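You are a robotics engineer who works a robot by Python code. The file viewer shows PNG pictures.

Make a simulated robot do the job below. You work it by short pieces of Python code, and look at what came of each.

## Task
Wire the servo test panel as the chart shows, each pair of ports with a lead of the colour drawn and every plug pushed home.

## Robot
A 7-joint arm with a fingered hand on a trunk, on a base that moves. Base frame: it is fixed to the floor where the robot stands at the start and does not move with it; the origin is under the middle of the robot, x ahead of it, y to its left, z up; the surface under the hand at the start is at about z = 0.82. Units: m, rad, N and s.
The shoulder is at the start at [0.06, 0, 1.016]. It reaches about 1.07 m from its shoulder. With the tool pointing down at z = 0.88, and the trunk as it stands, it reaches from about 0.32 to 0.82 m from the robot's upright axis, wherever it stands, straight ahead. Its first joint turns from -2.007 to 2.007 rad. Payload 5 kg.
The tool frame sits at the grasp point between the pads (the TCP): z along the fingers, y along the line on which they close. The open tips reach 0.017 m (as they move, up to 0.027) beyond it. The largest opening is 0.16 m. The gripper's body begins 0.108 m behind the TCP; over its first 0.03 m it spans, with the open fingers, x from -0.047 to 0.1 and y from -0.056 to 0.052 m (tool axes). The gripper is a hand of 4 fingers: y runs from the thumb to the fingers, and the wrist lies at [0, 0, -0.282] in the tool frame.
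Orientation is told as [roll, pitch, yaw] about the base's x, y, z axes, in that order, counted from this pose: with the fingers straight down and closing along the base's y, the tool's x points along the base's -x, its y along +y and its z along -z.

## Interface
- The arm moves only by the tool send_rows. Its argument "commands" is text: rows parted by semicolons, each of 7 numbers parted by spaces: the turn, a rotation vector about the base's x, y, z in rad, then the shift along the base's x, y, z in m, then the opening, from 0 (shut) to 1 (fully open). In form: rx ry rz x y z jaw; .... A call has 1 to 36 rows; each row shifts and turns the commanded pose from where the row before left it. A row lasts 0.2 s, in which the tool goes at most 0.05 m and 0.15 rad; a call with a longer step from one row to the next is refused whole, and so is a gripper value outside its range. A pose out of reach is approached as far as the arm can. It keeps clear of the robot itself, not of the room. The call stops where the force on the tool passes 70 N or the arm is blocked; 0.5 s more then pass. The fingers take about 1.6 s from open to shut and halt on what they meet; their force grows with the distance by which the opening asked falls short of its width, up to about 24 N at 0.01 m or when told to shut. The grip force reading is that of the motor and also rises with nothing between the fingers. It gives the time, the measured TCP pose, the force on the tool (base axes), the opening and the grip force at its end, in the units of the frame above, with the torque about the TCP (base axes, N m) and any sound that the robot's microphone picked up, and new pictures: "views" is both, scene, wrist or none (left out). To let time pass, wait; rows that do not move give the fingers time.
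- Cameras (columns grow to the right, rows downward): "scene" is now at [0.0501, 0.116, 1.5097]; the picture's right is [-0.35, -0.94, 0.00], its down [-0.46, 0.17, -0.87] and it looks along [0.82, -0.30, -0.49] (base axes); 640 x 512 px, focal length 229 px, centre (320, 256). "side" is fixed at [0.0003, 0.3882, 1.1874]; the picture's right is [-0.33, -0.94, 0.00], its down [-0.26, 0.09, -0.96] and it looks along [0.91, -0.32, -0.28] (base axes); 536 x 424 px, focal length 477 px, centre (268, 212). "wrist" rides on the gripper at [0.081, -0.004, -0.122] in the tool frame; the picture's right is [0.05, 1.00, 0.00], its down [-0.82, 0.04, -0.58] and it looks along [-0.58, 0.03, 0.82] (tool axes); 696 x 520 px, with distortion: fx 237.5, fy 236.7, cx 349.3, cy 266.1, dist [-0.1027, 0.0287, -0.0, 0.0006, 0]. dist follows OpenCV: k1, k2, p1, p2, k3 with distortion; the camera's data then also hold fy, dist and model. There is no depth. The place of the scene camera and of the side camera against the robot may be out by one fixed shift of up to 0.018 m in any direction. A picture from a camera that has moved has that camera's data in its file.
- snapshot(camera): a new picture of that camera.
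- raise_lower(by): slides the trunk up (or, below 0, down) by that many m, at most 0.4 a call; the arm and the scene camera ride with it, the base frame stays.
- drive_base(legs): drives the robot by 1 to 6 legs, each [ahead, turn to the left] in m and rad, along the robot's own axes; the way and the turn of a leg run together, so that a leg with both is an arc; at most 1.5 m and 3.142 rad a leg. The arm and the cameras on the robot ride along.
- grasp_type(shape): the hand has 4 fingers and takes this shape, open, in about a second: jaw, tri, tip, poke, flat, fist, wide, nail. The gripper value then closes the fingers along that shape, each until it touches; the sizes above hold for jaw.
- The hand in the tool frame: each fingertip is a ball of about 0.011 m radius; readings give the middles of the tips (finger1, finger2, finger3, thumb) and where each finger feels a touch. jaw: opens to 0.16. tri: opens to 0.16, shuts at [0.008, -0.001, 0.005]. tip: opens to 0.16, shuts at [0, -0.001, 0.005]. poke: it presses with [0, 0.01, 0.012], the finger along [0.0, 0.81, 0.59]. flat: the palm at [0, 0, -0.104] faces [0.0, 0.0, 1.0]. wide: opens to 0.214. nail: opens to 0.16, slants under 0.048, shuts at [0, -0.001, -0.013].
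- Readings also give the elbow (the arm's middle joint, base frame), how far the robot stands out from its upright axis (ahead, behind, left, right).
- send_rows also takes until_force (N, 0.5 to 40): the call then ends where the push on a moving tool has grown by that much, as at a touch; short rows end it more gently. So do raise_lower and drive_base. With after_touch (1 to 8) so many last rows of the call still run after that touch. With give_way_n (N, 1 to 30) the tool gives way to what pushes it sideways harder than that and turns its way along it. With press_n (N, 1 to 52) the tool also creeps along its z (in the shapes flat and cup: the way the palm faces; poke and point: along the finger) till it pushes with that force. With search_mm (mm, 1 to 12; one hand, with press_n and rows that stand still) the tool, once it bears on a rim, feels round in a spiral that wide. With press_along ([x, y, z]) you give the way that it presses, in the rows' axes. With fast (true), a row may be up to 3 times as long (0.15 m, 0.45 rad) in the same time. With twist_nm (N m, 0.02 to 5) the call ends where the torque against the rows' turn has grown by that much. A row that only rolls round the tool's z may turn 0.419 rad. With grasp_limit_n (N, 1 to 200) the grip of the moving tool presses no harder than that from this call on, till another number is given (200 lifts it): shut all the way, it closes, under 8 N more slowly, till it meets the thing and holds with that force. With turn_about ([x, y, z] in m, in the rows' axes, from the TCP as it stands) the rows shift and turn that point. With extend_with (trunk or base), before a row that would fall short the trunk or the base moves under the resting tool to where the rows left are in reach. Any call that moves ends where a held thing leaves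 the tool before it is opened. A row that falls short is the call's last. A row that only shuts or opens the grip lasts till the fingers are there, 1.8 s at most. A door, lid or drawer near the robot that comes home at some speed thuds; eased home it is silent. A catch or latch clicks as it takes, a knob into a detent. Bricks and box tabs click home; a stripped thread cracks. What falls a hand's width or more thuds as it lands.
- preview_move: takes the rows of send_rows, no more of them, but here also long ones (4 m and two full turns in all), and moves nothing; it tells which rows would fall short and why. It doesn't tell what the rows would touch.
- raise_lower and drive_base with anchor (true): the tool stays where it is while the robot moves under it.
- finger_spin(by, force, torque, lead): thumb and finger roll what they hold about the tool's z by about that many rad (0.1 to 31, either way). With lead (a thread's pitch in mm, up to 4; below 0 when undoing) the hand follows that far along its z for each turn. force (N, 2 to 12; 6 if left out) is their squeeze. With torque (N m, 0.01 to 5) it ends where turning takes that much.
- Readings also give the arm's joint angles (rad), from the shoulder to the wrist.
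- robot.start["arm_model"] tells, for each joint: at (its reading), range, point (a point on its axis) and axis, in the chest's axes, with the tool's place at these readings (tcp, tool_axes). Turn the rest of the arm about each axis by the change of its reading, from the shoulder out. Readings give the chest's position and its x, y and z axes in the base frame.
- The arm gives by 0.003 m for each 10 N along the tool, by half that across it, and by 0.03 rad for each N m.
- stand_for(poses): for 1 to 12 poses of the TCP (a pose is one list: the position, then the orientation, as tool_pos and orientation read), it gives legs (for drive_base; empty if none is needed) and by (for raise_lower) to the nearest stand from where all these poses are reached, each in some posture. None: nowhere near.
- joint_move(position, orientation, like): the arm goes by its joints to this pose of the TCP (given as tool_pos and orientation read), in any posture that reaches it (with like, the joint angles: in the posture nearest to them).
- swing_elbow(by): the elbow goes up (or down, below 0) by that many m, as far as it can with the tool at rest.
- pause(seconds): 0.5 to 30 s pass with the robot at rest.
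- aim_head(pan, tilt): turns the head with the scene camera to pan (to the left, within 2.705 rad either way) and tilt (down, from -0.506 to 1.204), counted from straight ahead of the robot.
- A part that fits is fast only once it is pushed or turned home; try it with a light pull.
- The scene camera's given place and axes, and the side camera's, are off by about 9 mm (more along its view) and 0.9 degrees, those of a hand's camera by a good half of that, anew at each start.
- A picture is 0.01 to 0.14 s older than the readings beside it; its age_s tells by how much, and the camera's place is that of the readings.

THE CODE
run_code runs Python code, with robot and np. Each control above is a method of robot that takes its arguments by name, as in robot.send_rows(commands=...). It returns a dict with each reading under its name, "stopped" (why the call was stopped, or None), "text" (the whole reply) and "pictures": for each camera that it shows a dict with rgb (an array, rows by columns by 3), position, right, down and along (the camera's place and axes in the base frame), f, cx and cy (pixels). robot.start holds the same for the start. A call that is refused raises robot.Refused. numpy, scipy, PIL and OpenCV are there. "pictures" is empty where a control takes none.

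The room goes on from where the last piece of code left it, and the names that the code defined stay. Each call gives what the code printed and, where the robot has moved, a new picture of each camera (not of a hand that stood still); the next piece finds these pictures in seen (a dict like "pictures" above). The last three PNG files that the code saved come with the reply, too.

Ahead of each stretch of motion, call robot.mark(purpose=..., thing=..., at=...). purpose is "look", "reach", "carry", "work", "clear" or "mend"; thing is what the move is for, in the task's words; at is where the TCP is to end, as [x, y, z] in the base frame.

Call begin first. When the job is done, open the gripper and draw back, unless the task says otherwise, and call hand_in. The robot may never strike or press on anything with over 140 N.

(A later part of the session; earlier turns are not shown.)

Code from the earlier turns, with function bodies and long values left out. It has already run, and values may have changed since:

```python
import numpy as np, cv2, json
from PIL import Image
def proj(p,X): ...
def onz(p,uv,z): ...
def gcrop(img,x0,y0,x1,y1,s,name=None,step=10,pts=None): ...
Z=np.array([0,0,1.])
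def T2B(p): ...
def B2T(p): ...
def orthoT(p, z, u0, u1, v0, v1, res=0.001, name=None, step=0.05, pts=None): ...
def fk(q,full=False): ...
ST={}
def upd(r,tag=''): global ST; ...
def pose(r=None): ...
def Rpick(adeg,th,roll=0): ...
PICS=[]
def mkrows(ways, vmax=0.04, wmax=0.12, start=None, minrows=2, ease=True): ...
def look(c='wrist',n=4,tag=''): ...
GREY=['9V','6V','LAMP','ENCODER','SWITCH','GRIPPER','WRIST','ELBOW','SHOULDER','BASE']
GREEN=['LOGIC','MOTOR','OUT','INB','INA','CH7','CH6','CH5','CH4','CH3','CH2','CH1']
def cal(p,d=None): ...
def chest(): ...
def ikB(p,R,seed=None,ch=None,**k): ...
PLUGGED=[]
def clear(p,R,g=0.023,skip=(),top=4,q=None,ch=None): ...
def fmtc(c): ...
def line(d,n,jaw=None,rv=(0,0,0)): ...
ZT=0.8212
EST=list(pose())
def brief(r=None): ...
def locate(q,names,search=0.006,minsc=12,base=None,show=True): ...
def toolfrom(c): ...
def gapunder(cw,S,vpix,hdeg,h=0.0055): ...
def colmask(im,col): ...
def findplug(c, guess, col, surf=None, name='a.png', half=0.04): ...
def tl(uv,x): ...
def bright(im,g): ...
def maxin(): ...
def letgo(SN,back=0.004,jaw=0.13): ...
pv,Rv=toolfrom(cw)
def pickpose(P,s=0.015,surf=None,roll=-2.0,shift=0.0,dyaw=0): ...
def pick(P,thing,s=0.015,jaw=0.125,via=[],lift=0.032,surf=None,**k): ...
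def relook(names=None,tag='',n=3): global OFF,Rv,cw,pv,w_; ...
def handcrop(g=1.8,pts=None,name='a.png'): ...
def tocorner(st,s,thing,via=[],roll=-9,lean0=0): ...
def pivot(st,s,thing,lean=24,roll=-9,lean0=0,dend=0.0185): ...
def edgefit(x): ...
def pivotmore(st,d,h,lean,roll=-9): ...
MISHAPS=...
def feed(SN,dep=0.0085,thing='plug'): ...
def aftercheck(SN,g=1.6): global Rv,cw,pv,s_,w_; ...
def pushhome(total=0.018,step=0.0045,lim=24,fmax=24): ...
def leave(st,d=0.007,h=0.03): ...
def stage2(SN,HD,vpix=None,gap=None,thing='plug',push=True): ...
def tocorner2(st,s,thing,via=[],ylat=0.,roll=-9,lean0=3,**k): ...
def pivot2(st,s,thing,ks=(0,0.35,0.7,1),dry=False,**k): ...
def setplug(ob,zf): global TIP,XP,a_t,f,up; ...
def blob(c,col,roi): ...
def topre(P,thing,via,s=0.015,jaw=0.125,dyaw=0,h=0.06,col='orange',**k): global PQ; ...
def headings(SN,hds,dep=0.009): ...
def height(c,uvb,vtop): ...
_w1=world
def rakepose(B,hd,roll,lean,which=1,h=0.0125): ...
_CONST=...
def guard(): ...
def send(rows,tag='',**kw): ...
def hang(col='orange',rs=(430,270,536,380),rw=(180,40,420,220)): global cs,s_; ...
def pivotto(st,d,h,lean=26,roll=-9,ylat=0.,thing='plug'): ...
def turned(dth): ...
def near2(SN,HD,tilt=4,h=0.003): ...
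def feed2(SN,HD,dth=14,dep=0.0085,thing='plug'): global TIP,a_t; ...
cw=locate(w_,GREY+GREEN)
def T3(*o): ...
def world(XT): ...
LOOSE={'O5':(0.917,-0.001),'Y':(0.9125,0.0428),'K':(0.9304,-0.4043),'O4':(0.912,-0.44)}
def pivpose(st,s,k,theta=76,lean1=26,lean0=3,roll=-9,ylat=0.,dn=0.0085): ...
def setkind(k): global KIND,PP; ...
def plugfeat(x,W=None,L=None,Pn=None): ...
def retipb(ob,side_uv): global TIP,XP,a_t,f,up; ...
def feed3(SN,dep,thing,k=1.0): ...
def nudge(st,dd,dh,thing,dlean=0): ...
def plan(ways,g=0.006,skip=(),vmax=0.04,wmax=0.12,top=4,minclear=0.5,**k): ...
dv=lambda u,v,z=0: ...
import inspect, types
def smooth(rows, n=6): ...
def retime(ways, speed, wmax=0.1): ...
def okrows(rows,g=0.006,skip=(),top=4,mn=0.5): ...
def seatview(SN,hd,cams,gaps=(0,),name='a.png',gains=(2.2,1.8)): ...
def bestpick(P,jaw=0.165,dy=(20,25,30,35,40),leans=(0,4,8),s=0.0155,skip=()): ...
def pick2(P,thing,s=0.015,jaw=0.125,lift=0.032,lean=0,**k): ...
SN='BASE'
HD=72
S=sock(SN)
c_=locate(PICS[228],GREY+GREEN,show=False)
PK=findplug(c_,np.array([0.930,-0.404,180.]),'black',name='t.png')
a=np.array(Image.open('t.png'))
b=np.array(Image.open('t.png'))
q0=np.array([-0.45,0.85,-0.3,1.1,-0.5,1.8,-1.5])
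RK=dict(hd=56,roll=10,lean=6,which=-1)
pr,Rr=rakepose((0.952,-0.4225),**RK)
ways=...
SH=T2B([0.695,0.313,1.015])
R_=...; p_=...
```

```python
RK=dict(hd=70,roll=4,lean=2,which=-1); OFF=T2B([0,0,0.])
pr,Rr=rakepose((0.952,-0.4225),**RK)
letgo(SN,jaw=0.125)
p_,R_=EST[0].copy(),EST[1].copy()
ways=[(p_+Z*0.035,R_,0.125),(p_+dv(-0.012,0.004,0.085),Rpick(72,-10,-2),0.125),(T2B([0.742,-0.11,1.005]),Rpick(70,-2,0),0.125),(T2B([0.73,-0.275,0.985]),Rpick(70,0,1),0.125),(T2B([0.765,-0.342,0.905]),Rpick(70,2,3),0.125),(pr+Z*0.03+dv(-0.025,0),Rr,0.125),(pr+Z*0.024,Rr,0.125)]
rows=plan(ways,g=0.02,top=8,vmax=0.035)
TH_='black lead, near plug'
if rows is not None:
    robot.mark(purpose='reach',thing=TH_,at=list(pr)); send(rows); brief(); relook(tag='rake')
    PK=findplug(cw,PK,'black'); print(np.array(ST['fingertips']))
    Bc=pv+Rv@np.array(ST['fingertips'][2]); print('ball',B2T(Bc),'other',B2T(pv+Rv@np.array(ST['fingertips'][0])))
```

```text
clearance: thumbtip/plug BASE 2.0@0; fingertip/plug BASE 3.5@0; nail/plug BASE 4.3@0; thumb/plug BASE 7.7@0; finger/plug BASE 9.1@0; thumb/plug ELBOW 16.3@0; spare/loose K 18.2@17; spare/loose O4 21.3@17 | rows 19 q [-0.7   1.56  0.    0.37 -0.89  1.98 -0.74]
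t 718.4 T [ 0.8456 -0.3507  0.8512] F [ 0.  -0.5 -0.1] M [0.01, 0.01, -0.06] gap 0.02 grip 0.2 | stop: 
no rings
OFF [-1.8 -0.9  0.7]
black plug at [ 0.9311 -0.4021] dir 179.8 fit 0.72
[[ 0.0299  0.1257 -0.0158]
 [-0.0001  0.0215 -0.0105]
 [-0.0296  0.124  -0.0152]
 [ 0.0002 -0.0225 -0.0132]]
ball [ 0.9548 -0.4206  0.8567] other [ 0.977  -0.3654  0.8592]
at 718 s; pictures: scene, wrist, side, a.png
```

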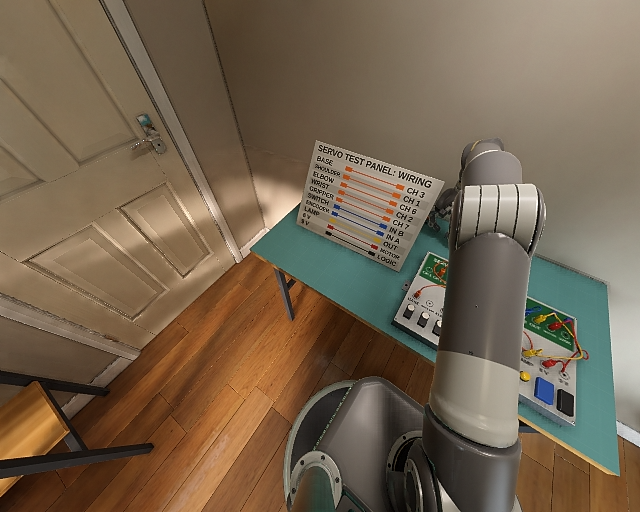

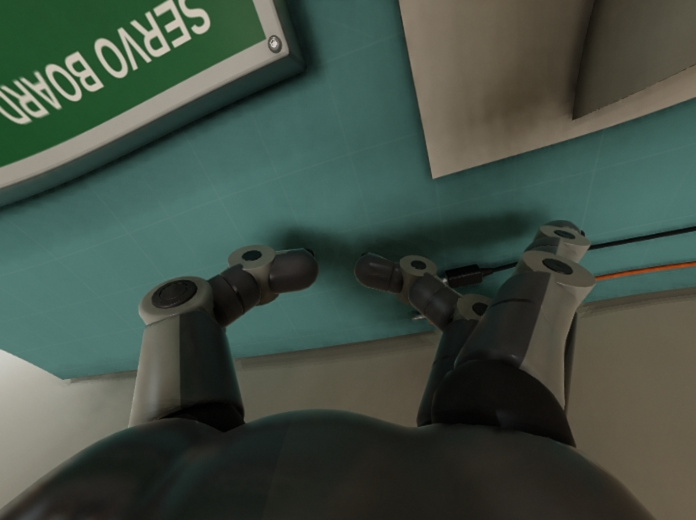

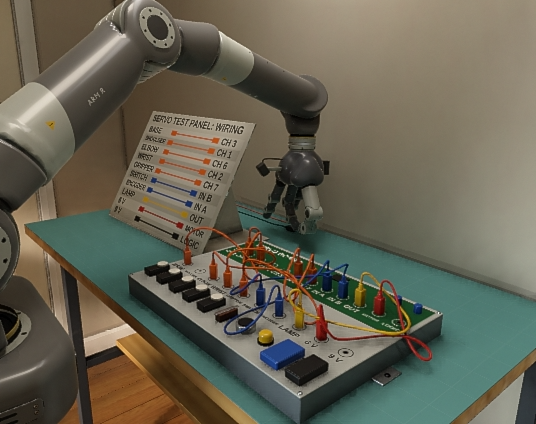

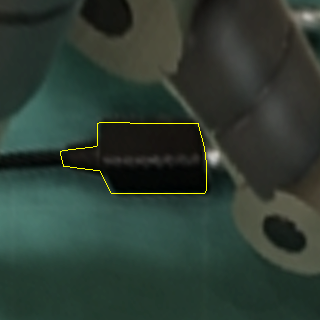

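```python
p_,R_=EST[0].copy(),EST[1].copy()
robot.mark(purpose='reach',thing=TH_,at=list(p_+dv(0,-0.0005,-0.0228)))
r=send(mkrows([(p_+dv(0,-0.0005,-0.0228),R_,0.125)],0.008,0.1,start=tuple(EST)),until_force=3); brief()
LOOSE.pop('K',None); p_=EST[0].copy()
ways=[(p_+dv(-0.001,0.007,0),R_,0.125),(p_+dv(-0.03,0.014,0),R_,0.125),(p_+dv(-0.135,0.025,0),R_,0.125)]
rows=plan(ways,g=0.02,vmax=0.009,minclear=-6)
if rows is not None and not r['stopped']:
    robot.mark(purpose='work',thing=TH_,at=list(ways[-1][0])); send(rows,until_force=4); brief(); relook(tag='raked')
    PKb=findplug(cw,np.array([0.80,-0.381,180.]),'black'); print('ball',B2T(pv+Rv@np.array(ST['fingertips'][2])))
```

```text
t 719.8 T [ 0.8436 -0.3519  0.829 ] F [ 0.5 -1.1  1.1] M [0.0, 0.06, 0.01] gap 0.02 grip 0.0 | stop: 
clearance: spare/table -0.0@0; nail/table 7.3@0; fingertip/table 8.5@0; finger/table 9.8@0 | rows 18 q [-0.76  1.43 -0.47  0.63 -0.45  1.74 -1.02]
t 726.1 T [ 0.7102 -0.3268  0.8303] F [-0.2 -0.1 -0.2] M [0.03, 0.0, 0.0] gap 0.02 grip 0.1 | stop: 
no rings
OFF [-0.1 -0.1 -0.4]
black plug at [ 0.7926 -0.3825] dir 109.2 fit -0.58
ball [ 0.8173 -0.3975  0.8359]
at 726 s; pictures: scene, wrist, side, a.png
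```

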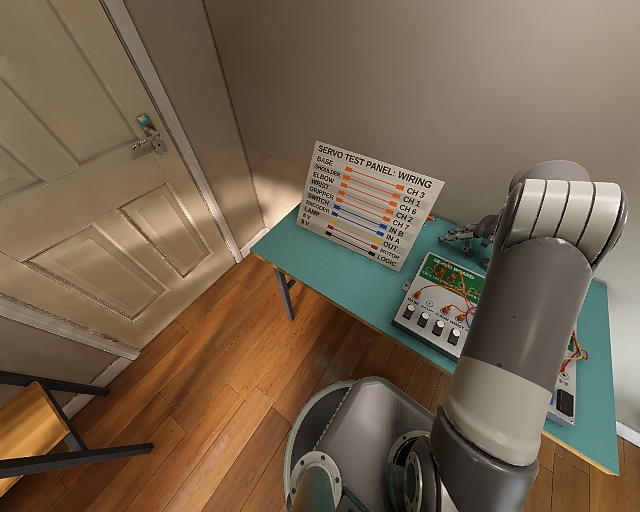

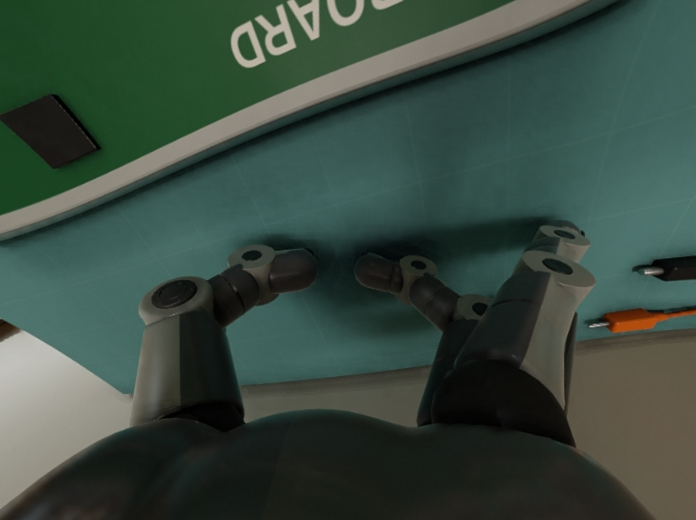

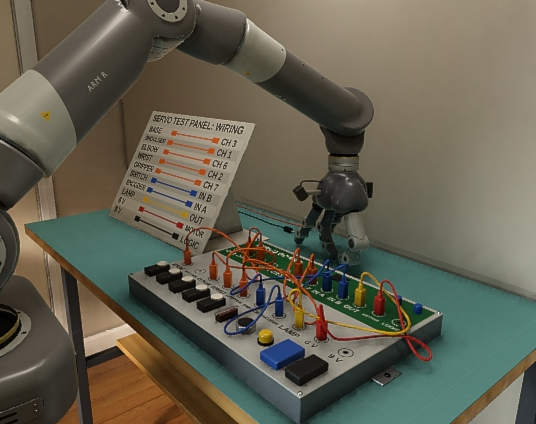

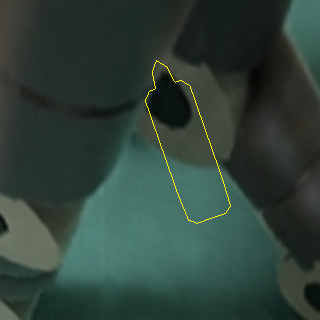

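```python
MISHAPS.append('t=722: black plug slipped off the raking fingertip, rake repeated')
w_=look('wrist',8,'raked'); cw=cal(w_); c_=dict(cw); c_['rgb']=bright(w_['rgb'],2.0)
print('K front',B2T(onz(cw,(660,270),ZT+.006)),'tip',B2T(onz(cw,(636,270),ZT+.006)),'O4',B2T(onz(cw,(631,321),ZT+.006)))
orthoT(c_,ZT+.006,0.75,1.05,-0.48,-0.28,0.0003,'a.png');
s_=look('side',8,'raked'); cs=locate(s_,GREY+GREEN,minsc=9,show=False); gcrop(bright(s_['rgb'],1.4),230,190,380,280,8,'b.png',10,proj(cs,T2B([[0.9311,-0.4021,ZT+.006],[0.9115,-0.4395,ZT+.006]])));
```

```text
K front [[ 0.9129 -0.3908  0.8272]] tip [[ 0.8995 -0.3874  0.8272]] O4 [[ 0.9115 -0.4392  0.8272]]
at 726 s; pictures: a.png, b.png
```

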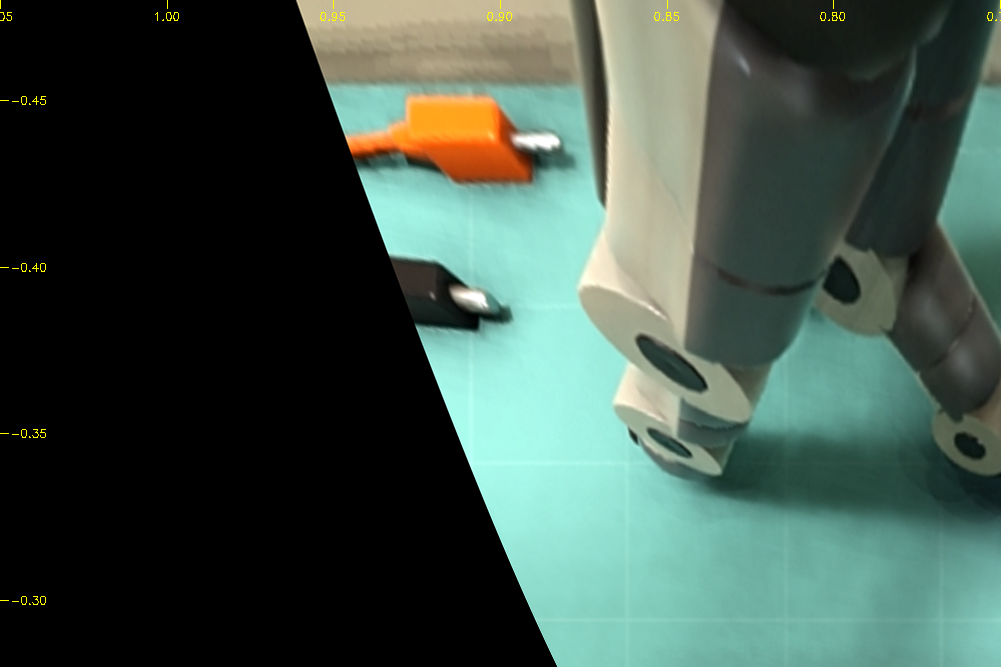

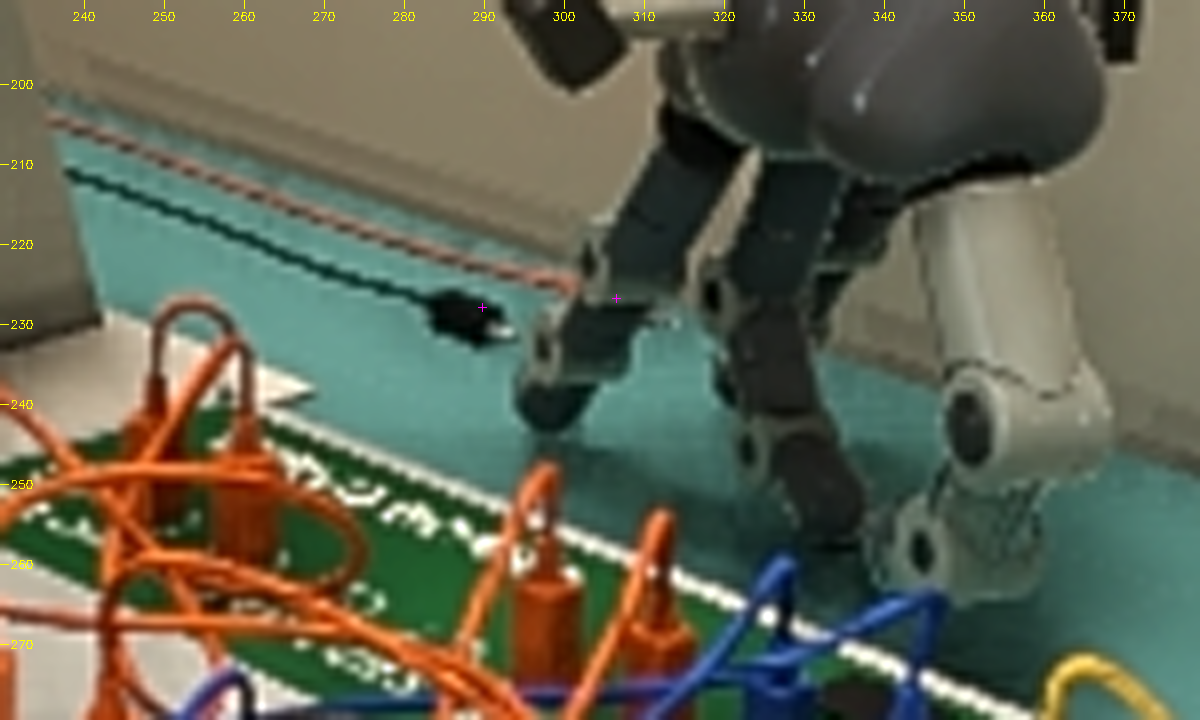

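```python
LOOSE['K']=(0.926,-0.3935); OFF=T2B([-0.001,-0.0005,0])
pr,Rr=rakepose((0.943,-0.405),h=0.037,**RK); p_=EST[0].copy()
ways=[(p_+dv(0.012,-0.001,0.018),Rr,0.125),(pr+dv(-0.05,0.003,0),Rr,0.125),(pr,Rr,0.125)]
rows=plan(ways,g=0.02,top=6,vmax=0.025,minclear=-1)
if rows is not None:
    robot.mark(purpose='mend',thing=TH_,at=list(pr)); send(rows); brief(); relook(tag='rake',n=6)
    PK=findplug(cw,np.array([0.926,-0.3935,168.]),'black'); print(np.array(ST['fingertips']))
    Bc=pv+Rv@np.array(ST['fingertips'][2]); print('ball',B2T(Bc),'other',B2T(pv+Rv@np.array(ST['fingertips'][0])))
```

```text
clearance: spare/table 8.9@0; spare/loose K 13.5@5; nail/table 16.1@0; fingertip/table 17.3@0; finger/table 18.6@0; thumbtip/table 20.5@0 | rows 8 q [-0.91  1.47 -0.41  0.49 -0.53  1.87 -0.87]
t 728.3 T [ 0.8351 -0.3337  0.8548] F [ 0.6 -0.4 -0.2] M [0.02, 0.01, 0.0] gap 0.02 grip 0.0 | stop: 
no rings
OFF [-0.4  0.7 -0.9]
black plug at [ 0.9273 -0.3929] dir 174.2 fit 0.78
[[ 0.0299  0.1257 -0.0158]
 [-0.0001  0.0215 -0.0105]
 [-0.0296  0.124  -0.0152]
 [ 0.0002 -0.0225 -0.0132]]
ball [ 0.9426 -0.406   0.8606] other [ 0.9648 -0.3508  0.8632]
at 728 s; pictures: scene, wrist, side, a.png
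```

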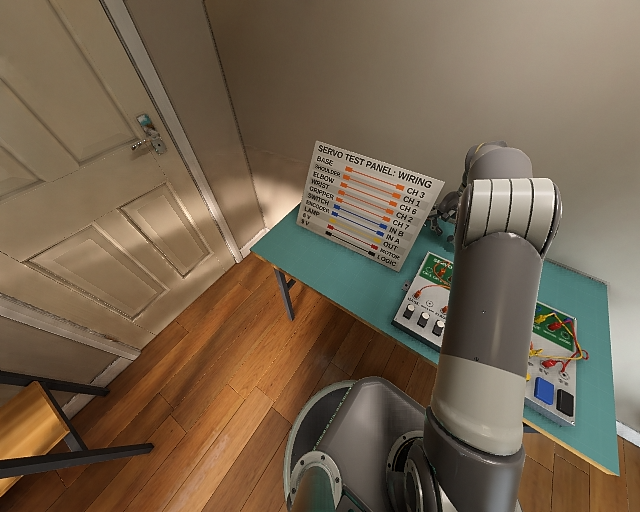

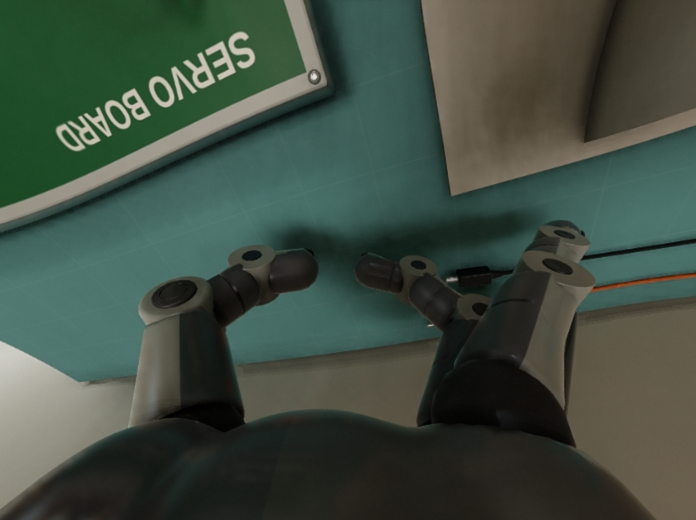

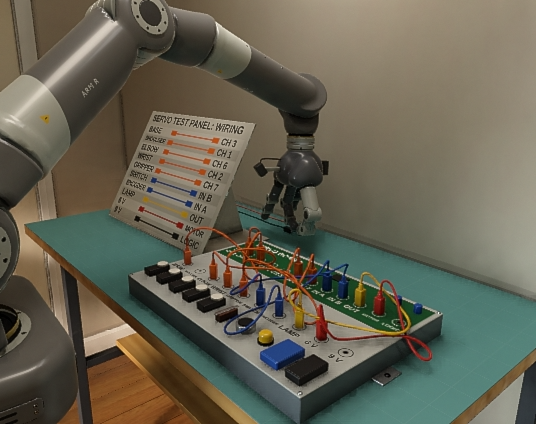

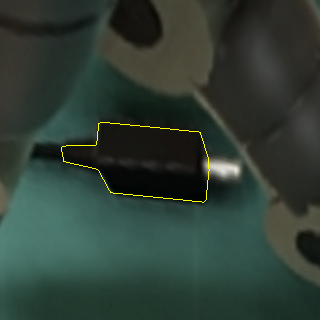

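```python
d=T2B([PK[0]+0.002,PK[1]-0.0002,0])-Bc; d[2]=-0.007
robot.mark(purpose='reach',thing=TH_,at=list(EST[0]+d-Z*0.011))
send(mkrows([(EST[0]+d,EST[1],0.125)],0.008,0.1,start=tuple(EST),minrows=3))
r=send(line(-Z*0.016,6),until_force=2.0); brief(); relook(tag='press',n=2)
F3=np.array(ST['fingertips'][2]); print('ball',B2T(pv+Rv@F3))
t_=ST.get('touch')
if t_ and t_[2]: print('contact rel ball (mm)',(B2T(Rv@(np.array(t_[2])-F3))*1e3).round(1))
```

```text
t 731.7 T [ 0.8218 -0.3214  0.8349] F [-0.4 -0.4  1.4] M [-0.06, -0.19, 0.05] gap 0.02 grip 0.1 | stop: stopped in row 6: the force on the tool changed by as much as was aske
   touch [None, None, [-0.0314, 0.1256, -0.0063], None]
no rings
OFF [-0.  -0.7 -0.2]
ball [ 0.9286 -0.3911  0.8417]
contact rel ball (mm) [ 0.5 -1.8 -9. ]
at 732 s; pictures: scene, wrist, side
```

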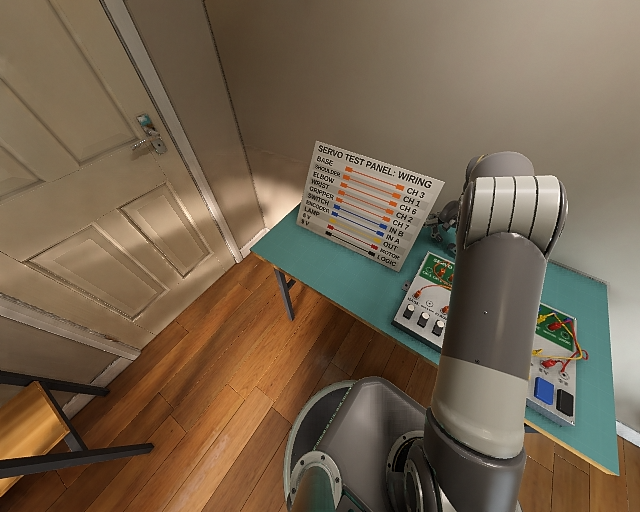

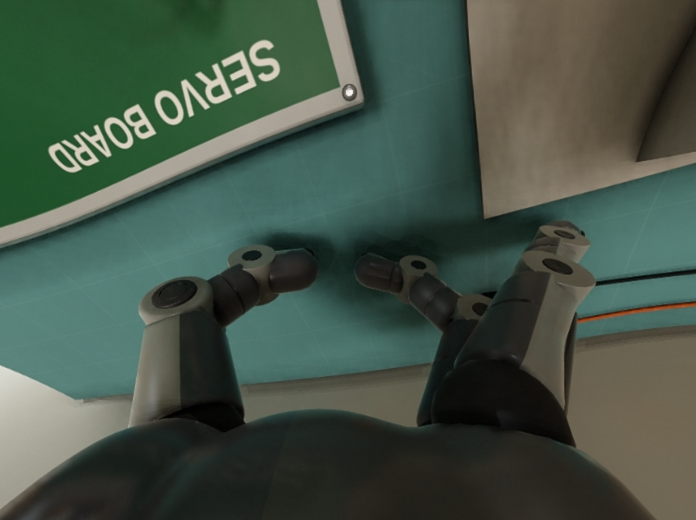

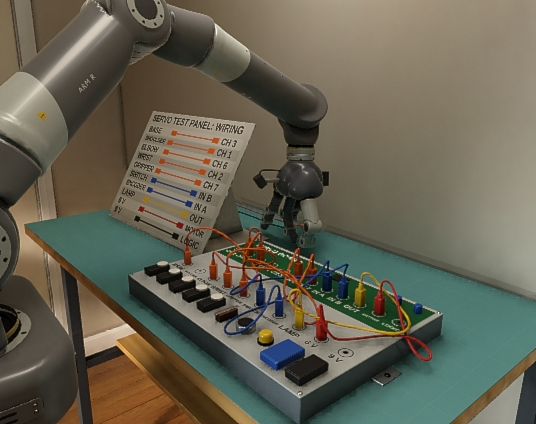

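```python
def onplug():
    F3=np.array(ST['fingertips'][2]); p_,R_=pose(); t_=ST.get('touch')
    c=B2T(p_+R_@np.array(t_[2])) if t_ and t_[2] else None
    print('ball',B2T(p_+R_@F3),'contact',c); return c is not None and c[2]>ZT+0.007
robot.mark(purpose='work',thing=TH_,at=list(EST[0]+dv(-0.135,0.009)))
r=send([[0,0,0,*dv(-0.002,0),0.125],[0,0,0,*dv(-0.005,0.0003),0.125]]+line(dv(-0.028,0.002),4),press_n=2.5); brief()
if onplug():
    r=send(line(dv(-0.096,0.006),10)+[[0,0,0,*dv(-0.004,0.0003),0.125]],press_n=2.5); brief(); onplug()
```

```text
t 733.4 T [ 0.7862 -0.3177  0.8333] F [-0.6 -0.3  0.6] M [0.01, -0.01, 0.0] gap 0.02 grip 0.0 | stop: 
ball [ 0.8912 -0.3894  0.8368] contact None
at 733 s; pictures: scene, wrist, side
```

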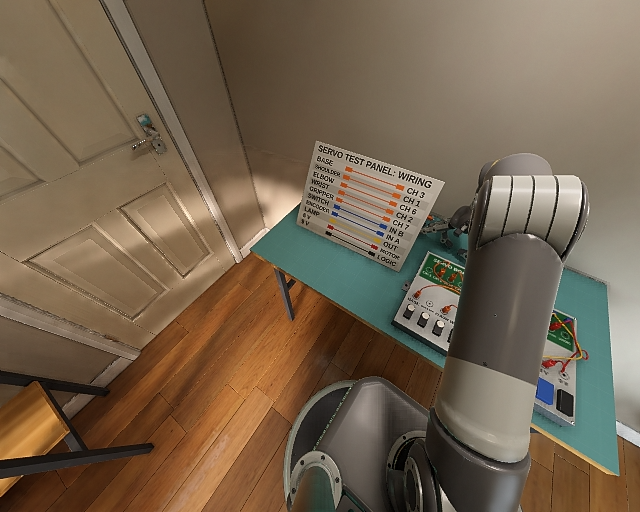

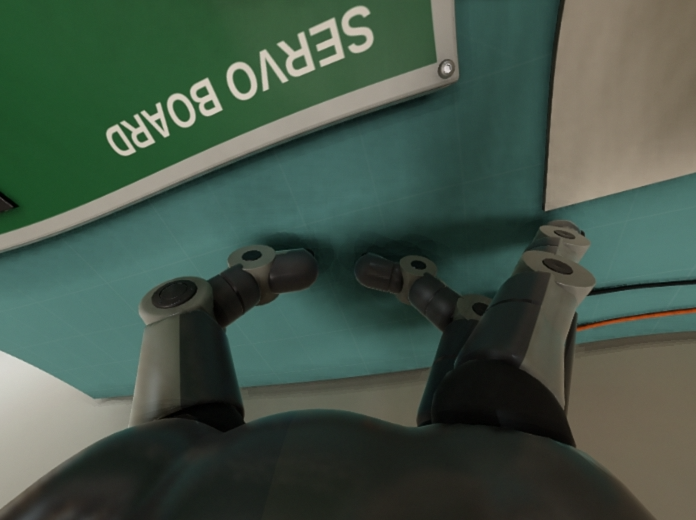

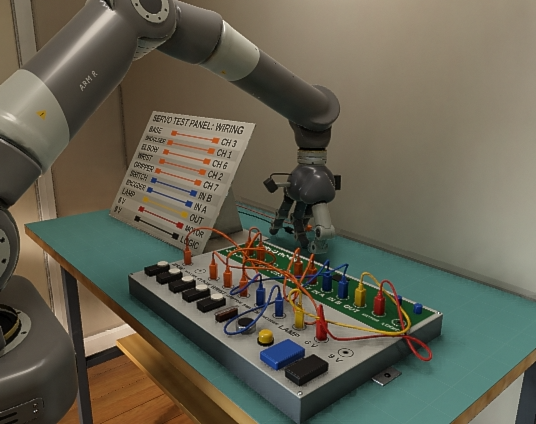

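```python
s_=look('side',10,'raked'); cs=locate(s_,GREY+GREEN,minsc=9,show=False); gcrop(bright(s_['rgb'],1.6),235,190,345,265,11,'b.png',10,proj(cs,T2B([[0.9273,-0.3929,ZT+.006],[0.9115,-0.4395,ZT+.006],[0.8912,-0.3894,0.8368]])));
w_=look('wrist',8,'raked'); cw=cal(w_); gcrop(bright(w_['rgb'],2.5),400,210,696,380,4,'a.png',20,proj(cw,T2B([[0.9273,-0.3929,ZT+.006],[0.9115,-0.4395,ZT+.006],[0.8912,-0.3894,0.8368]])));
```

```text
at 733 s; pictures: b.png, a.png
```

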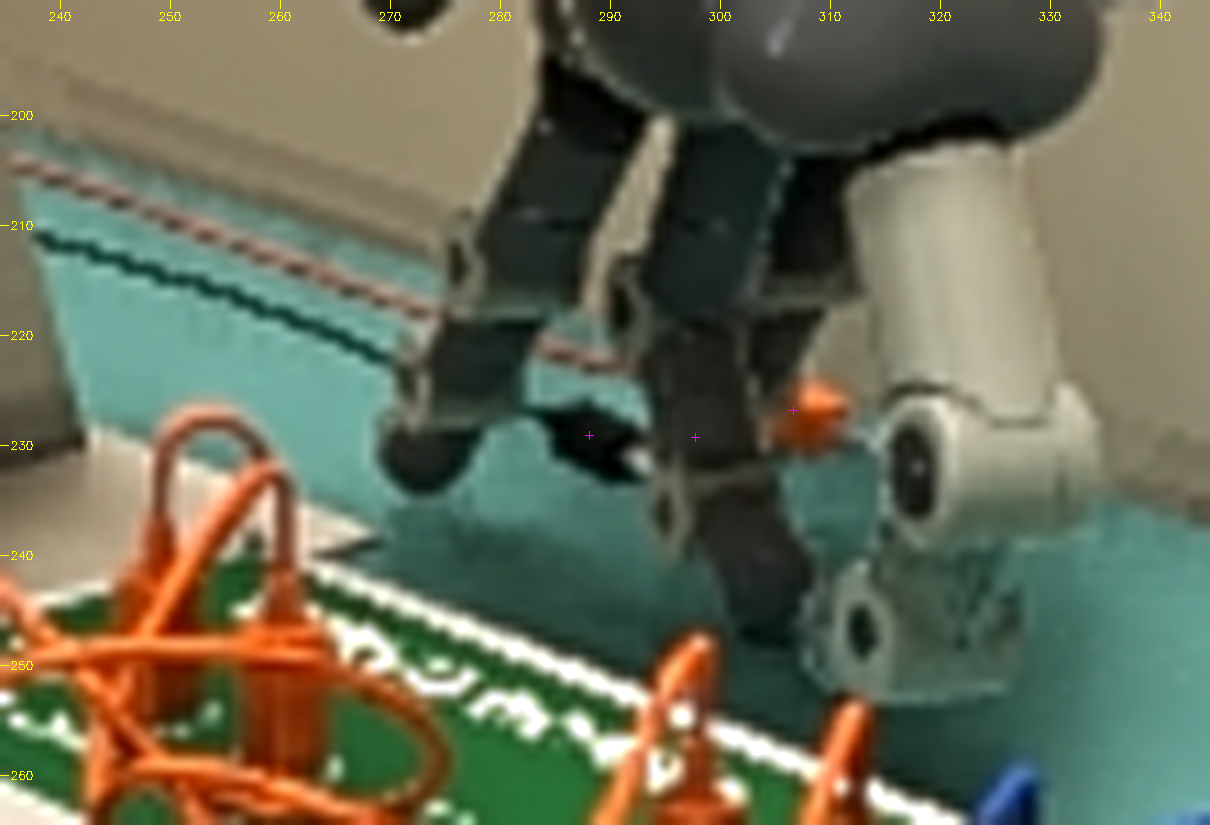

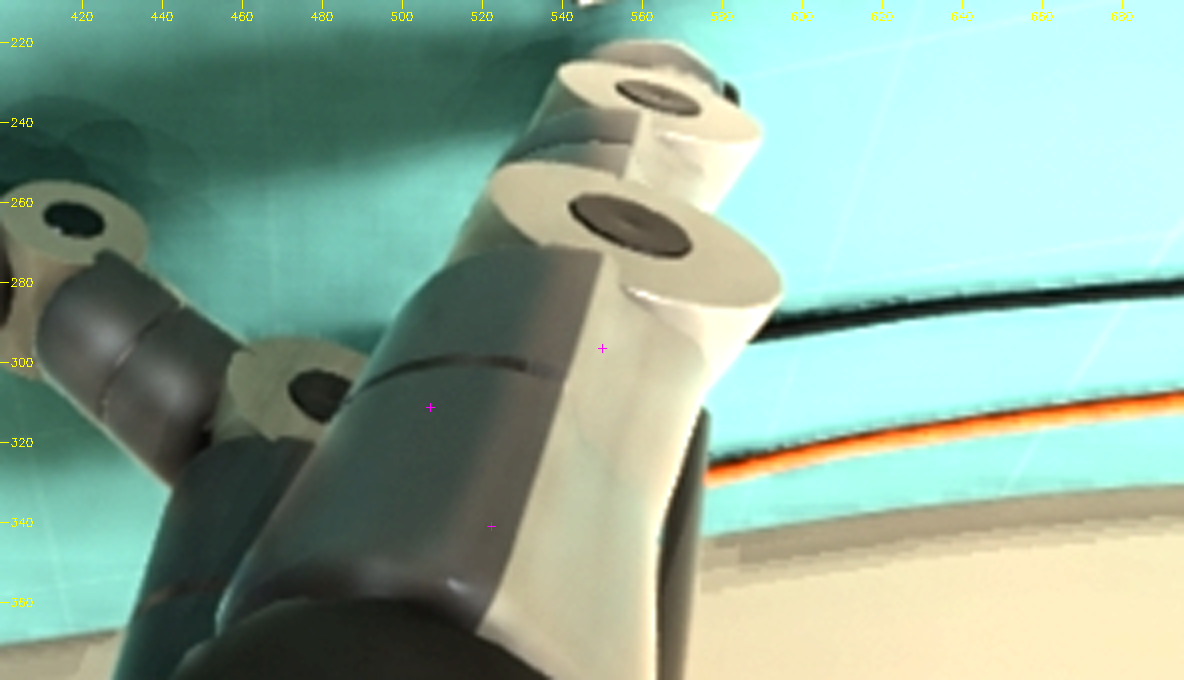

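```python
SPT2=np.array([0.030,0.096,0.0035])
def rakepose2(B,hd,roll,lean,which=-1,h=0.0105):
    R=Rpick(hd,lean,roll); return T2B([B[0],B[1],ZT+h])-R@(SPT2*[which,1,1])+OFF*[1,1,0],R
qn=np.array(ST['joint angles']); print(qn)
for hd in (60,70,78,86):
    for ro,le in ((0,3),(4,3),(8,3)):
        p_,R_=rakepose2((0.951,-0.412),hd,ro,le); q_,e_=ikB(p_,R_,qn)
        print(hd,ro,le,B2T(p_).round(3),'q4 %.2f'%q_[3],fmtc(clear(p_,R_,0.004,{'table','loose K','loose O4'},top=3,q=q_)),'| hover',fmtc(clear(p_+Z*0.02,R_,0.004,{'table','loose K','loose O4'},top=1)))
```

```text
[-0.489  0.798 -0.449  1.33  -0.086  1.351 -1.632]
60 0 3 [ 0.883 -0.339  0.837] q4 0.46 camera/chart 17.9; wrist/chart 22.3; spare/chart 22.6 | hover camera/chart 8.2
60 4 3 [ 0.883 -0.339  0.843] q4 0.37 forearm/chart 18.2; camera/chart 19.7; spare/chart 22.5 | hover camera/chart 10.0
60 8 3 [ 0.884 -0.34   0.85 ] q4 0.27 forearm/chart 15.7; camera/chart 18.8; spare/chart 22.3 | hover camera/chart 12.3
70 0 3 [ 0.871 -0.352  0.837] q4 0.40 spare/chartfoot 24.3; spare/chart 25.6; camera/chart 25.9 | hover camera/chart 17.0
70 4 3 [ 0.872 -0.352  0.843] q4 0.32 camera/chart 24.0; spare/chartfoot 24.3; forearm/chart 24.6 | hover camera/chart 14.4
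70 8 3 [ 0.873 -0.352  0.85 ] q4 0.24 forearm/chart 20.1; camera/chart 24.4; spare/chartfoot 24.4 | hover camera/chart 14.7
78 0 3 [ 0.863 -0.364  0.837] q4 0.33 spare/chartfoot 21.9; spare/chart 26.7; wrist/wall 33.6 | hover spare/chart 26.7
78 4 3 [ 0.864 -0.364  0.843] q4 0.27 spare/chartfoot 21.9; spare/chart 26.6; wrist/wall 29.3 | hover camera/chart 26.5
78 8 3 [ 0.865 -0.364  0.85 ] q4 0.20 spare/chartfoot 22.0; forearm/chart 23.8; wrist/wall 24.9 | hover camera/chart 21.7
86 0 3 [ 0.857 -0.376  0.837] q4 0.26 wrist/wall 20.6; spare/chartfoot 20.7; forearm/wall 24.0 | hover wrist/wall 20.6
86 4 3 [ 0.858 -0.376  0.843] q4 0.21 wrist/wall 19.1; spare/chartfoot 20.7; forearm/wall 22.6 | hover wrist/wall 19.1
86 8 3 [ 0.859 -0.376  0.85 ] q4 0.15 wrist/wall 17.7; spare/chartfoot 20.7; forearm/wall 21.2 | hover wrist/wall 17.7
at 733 s; pictures: none, as the robot has not moved
```

```python
import dis
def gl(co):
    out=set(i.argval for i in dis.get_instructions(co) if i.opname=='LOAD_GLOBAL')
    for c in co.co_consts:
        if isinstance(c,types.CodeType): out|=gl(c)
    return out
use={}
for k,v in list(globals().items()):
    if isinstance(v,types.FunctionType) and v.__globals__ is globals():
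        for n in gl(v.__code__):
            if n in globals() and not callable(globals()[n]) and not isinstance(globals()[n],types.ModuleType): use.setdefault(n,[]).append(k)
print({k:v[:3] for k,v in use.items() if k not in _CONST}); print(list(_CONST))
```

```text
{'robot': ['snap', 'prev', 'go'], 'q0': ['fk'], 'TCP0': ['fk'], 'PT': ['fk'], 'AX': ['fk'], 'RA0': ['fk'], 'LOG': ['upd'], 'ST': ['pose', 'brief', 'look'], 'JAW': ['mkrows', 'line', 'retime'], 'EST': ['go', 'est_update', 'vmove'], 'PICS': ['look'], 'GREEN': ['sock', 'bundle', 'rings'], 'GREY': ['sock', 'bundle', 'hoverlook'], 'OBS': ['bundle', 'rings'], 'FREE': ['bundle'], 'RNG': ['ik'], 'LOOSE': ['world'], 'Wst': ['toolcam'], 'EVAR': ['est_update', '_send0'], 'TC': ['plugfeat', 'fitplug', 'toolfrom'], 'KIND': ['plugfeat'], 'PLUGGED': ['_world', '_w0'], 'EXTRA': ['_world', '_w0'], 'OFF': ['station', 'pick', 'relook'], 's_': ['hoverlook', 'aftercheck', 'hang'], 'cs': ['hoverlook', 'retip', 'hang'], 'Rv': ['hoverlook', 'retip', 'near'], 'w_': ['hoverlook', 'relook', 'handcrop'], 'cw': ['hoverlook', 'retip', 'relook'], 'a_t': ['hoverlook', 'near', 'setplug'], 'pv': ['hoverlook', 'retip', 'near'], 'TIP': ['hoverlook', 'near', 'maxin'], 'XP': ['retip', 'setplug', 'retipb'], 'NOTIP': ['pick', 'topre', 'bestpick'], 'ST_NB': ['edgefit'], 'f': ['setplug', 'retipb'], 'CHEST_Z': ['_w1', '_w2'], '_CONST': ['guard', 'setkind'], 'PP_J': ['setkind'], 'SPT2': ['rakepose2']}
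['CH_O', 'CH_R', 'CR', 'CT', 'DEL', 'PAN', 'PINCH', 'PL', 'PP', 'PW', 'R0', 'RT', 'TH', 'U', 'V', 'WALL', 'Z', 'ZP', 'ZT', 'SPT']
at 733 s; pictures: none, as the robot has not moved
```

```python
q0=np.array(robot.start['arm_model']['at'],float)
for k in ('q0','TCP0','PT','AX','RA0','RNG'): _CONST[k]=np.array(globals()[k]).copy()
qn=np.array(ST['joint angles']); c0_,Rc_=chest(); print('fk error mm',((c0_+Rc_@fk(qn)[0]-pose()[0])*1e3).round(1))
for hd in (60,70,78,86):
    for ro,le in ((0,3),(4,3),(8,3),(12,3)):
        p_,R_=rakepose2((0.951,-0.412),hd,ro,le); q_,e_=ikB(p_,R_,qn)
        print(hd,ro,le,B2T(p_).round(3),'q4 %.2f'%q_[3],fmtc(clear(p_,R_,0.004,{'table','loose K','loose O4'},top=4,q=q_)),'| hover',fmtc(clear(p_+Z*0.02,R_,0.004,{'table','loose K','loose O4'},top=1)))
```

```text
fk error mm [-0.6 -1.7  0.4]
60 0 3 [ 0.883 -0.339  0.837] q4 1.16 forearm/chart 14.8; camera/chart 17.9; wrist/chart 22.3; spare/chart 22.6 | hover camera/chart 8.2
60 4 3 [ 0.883 -0.339  0.843] q4 1.07 forearm/chart 10.5; camera/chart 19.7; spare/chart 22.5; wrist/chart 24.1 | hover camera/chart 10.0
60 8 3 [ 0.884 -0.34   0.85 ] q4 0.97 forearm/chart 10.0; camera/chart 18.8; spare/chart 22.3; spare/chartfoot 28.9 | hover camera/chart 12.3
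60 12 3 [ 0.885 -0.34   0.857] q4 0.86 camera/chart 9.3; forearm/chart 13.2; spare/chart 22.5; palm/chart 26.7 | hover camera/chart 9.3
70 0 3 [ 0.871 -0.352  0.837] q4 1.10 forearm/chart 23.0; spare/chartfoot 24.3; spare/chart 25.6; camera/chart 25.9 | hover camera/chart 17.0
70 4 3 [ 0.872 -0.352  0.843] q4 1.02 forearm/chart 16.9; camera/chart 24.0; spare/chartfoot 24.3; spare/chart 25.5 | hover camera/chart 14.4
70 8 3 [ 0.873 -0.352  0.85 ] q4 0.94 forearm/chart 14.2; camera/chart 24.4; spare/chartfoot 24.4; spare/chart 25.3 | hover camera/chart 14.7
70 12 3 [ 0.874 -0.353  0.857] q4 0.84 forearm/chart 14.9; wrist/wall 24.2; spare/chartfoot 24.4; spare/chart 25.2 | hover camera/chart 16.0
78 0 3 [ 0.863 -0.364  0.837] q4 1.03 spare/chartfoot 21.9; spare/chart 26.7; forearm/chart 30.4; wrist/wall 33.6 | hover spare/chart 26.7
78 4 3 [ 0.864 -0.364  0.843] q4 0.97 spare/chartfoot 21.9; forearm/chart 22.7; spare/chart 26.6; wrist/wall 29.3 | hover camera/chart 26.5
78 8 3 [ 0.865 -0.364  0.85 ] q4 0.90 forearm/chart 18.0; spare/chartfoot 22.0; wrist/wall 24.9; spare/chart 26.6 | hover camera/chart 21.7
78 12 3 [ 0.866 -0.364  0.857] q4 0.81 forearm/chart 16.7; wrist/wall 20.4; spare/chartfoot 22.0; forearm/wall 24.2 | hover camera/chart 19.4
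86 0 3 [ 0.857 -0.376  0.837] q4 0.96 wrist/wall 20.6; spare/chartfoot 20.7; forearm/wall 24.0; spare/chart 29.8 | hover wrist/wall 20.6
86 4 3 [ 0.858 -0.376  0.843] q4 0.91 wrist/wall 19.1; spare/chartfoot 20.7; forearm/wall 22.6; forearm/chart 28.3 | hover wrist/wall 19.1
86 8 3 [ 0.859 -0.376  0.85 ] q4 0.85 wrist/wall 17.7; spare/chartfoot 20.7; forearm/wall 21.2; forearm/chart 21.9 | hover wrist/wall 17.7
86 12 3 [ 0.86  -0.376  0.857] q4 0.79 wrist/wall 16.2; forearm/chart 17.1; forearm/wall 19.7; spare/chartfoot 20.6 | hover wrist/wall 16.2
at 733 s; pictures: none, as the robot has not moved
```

```python
MISHAPS.append('t=733: sliding the black plug by friction did not work (finger slid off), hooked it instead')
RK2=dict(hd=78,roll=5,lean=3,which=-1); OFF=T2B([-0.0003,0,0]); LOOSE['K']=(0.926,-0.3925)
pr,Rr=rakepose2((0.951,-0.411),h=0.030,**RK2); p_,R_=EST[0].copy(),EST[1].copy()
ways=[(p_+dv(0.004,-0.002,0.028),R_,0.125),(pr+dv(-0.03,0.012,0.003),Rr,0.03),(pr,Rr,0.0)]
rows=plan(ways,g=0.004,top=6,vmax=0.02,minclear=-12)
if rows is not None:
    robot.mark(purpose='mend',thing=TH_,at=list(pr)); send(rows,grasp_limit_n=5); brief(); relook(tag='rake',n=6)
    PK=findplug(cw,np.array([0.926,-0.3925,172.]),'black'); print(np.array(ST['fingertips']))
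    Bc=pv+Rv@np.array(ST['fingertips'][2]); print('ball',B2T(Bc),'other',B2T(pv+Rv@np.array(ST['fingertips'][0])))
```

```text
clearance: spare/table -0.7@0; spare/loose K 11.6@4; spare/chartfoot 12.6@0; nail/table 20.5@0; fingertip/table 21.7@0; finger/table 23.0@0 | rows 8 q [-0.51  0.95 -0.41  0.94 -0.22  1.65 -1.73]
t 735.5 T [ 0.8628 -0.3634  0.8656] F [-0.   0.2  0.1] M [0.02, -0.02, 0.01] gap 0.0 grip 5.3 | stop: 
no rings
OFF [ 0.3  0.4 -1.2]
black plug at [ 0.9239 -0.392 ] dir 163.0 fit 0.78
[[ 0.0302  0.1197 -0.0098]
 [ 0.0003  0.008  -0.0115]
 [-0.0302  0.125  -0.0144]
 [-0.0003 -0.0114 -0.0134]]
ball [ 0.9793 -0.4195  0.8685] other [ 0.9865 -0.3592  0.8674]
at 735 s; pictures: scene, wrist, side, a.png
```

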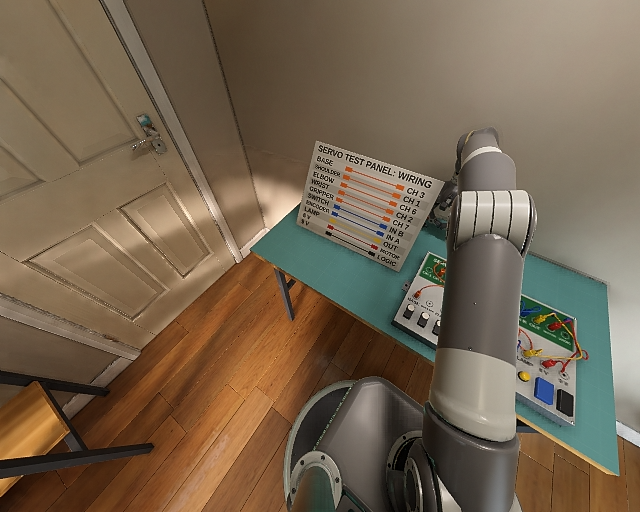

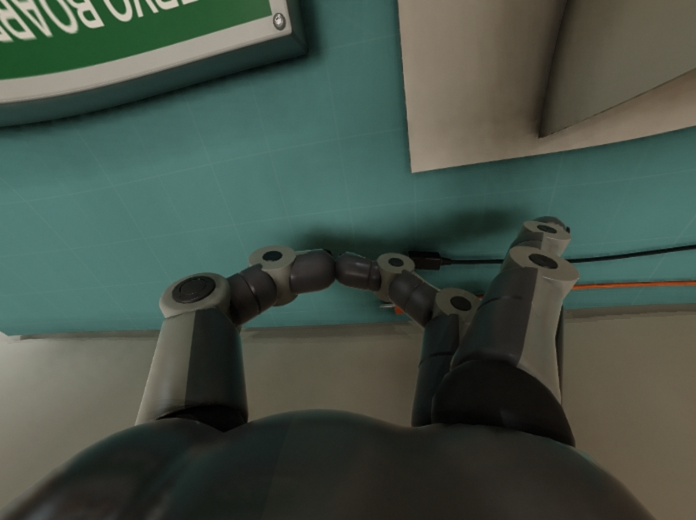

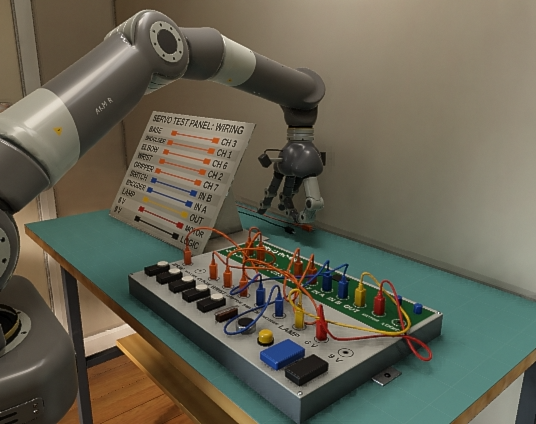

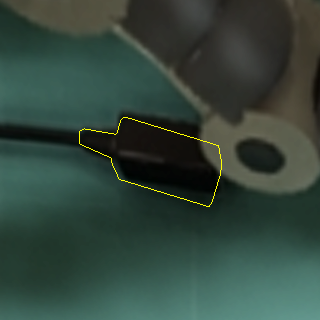

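```python
r=upd(robot.pause(seconds=0.5)); brief(); print(np.array(ST['fingertips']))
w_=look('wrist',8,'rake'); cw=cal(w_); pv,Rv=toolfrom(cw); c_=dict(cw); c_['rgb']=bright(w_['rgb'],2.2)
orthoT(c_,ZT+.006,0.85,1.05,-0.48,-0.33,0.0002,'a.png',step=0.02,pts=[(0.926,-0.3925),(0.9115,-0.4395)]);
s_=look('side',10,'rake'); cs=locate(s_,GREY+GREEN,minsc=9,show=False); gcrop(bright(s_['rgb'],1.6),235,160,345,250,9,'b.png',10);
```

```text
t 736.0 T [ 0.8628 -0.3633  0.8656] F [ 0.2  0.9 -0.7] M [-0.01, 0.0, -0.03] gap 0.0 grip 5.0 | stop: 
   mean force [-0.24, 0.15, -0.14]
[[ 0.0305  0.108  -0.0015]
 [ 0.0002  0.0074 -0.0105]
 [-0.0304  0.1119 -0.0037]
 [-0.0003 -0.0116 -0.0139]]
at 736 s; pictures: scene, wrist, side, a.png, b.png
```

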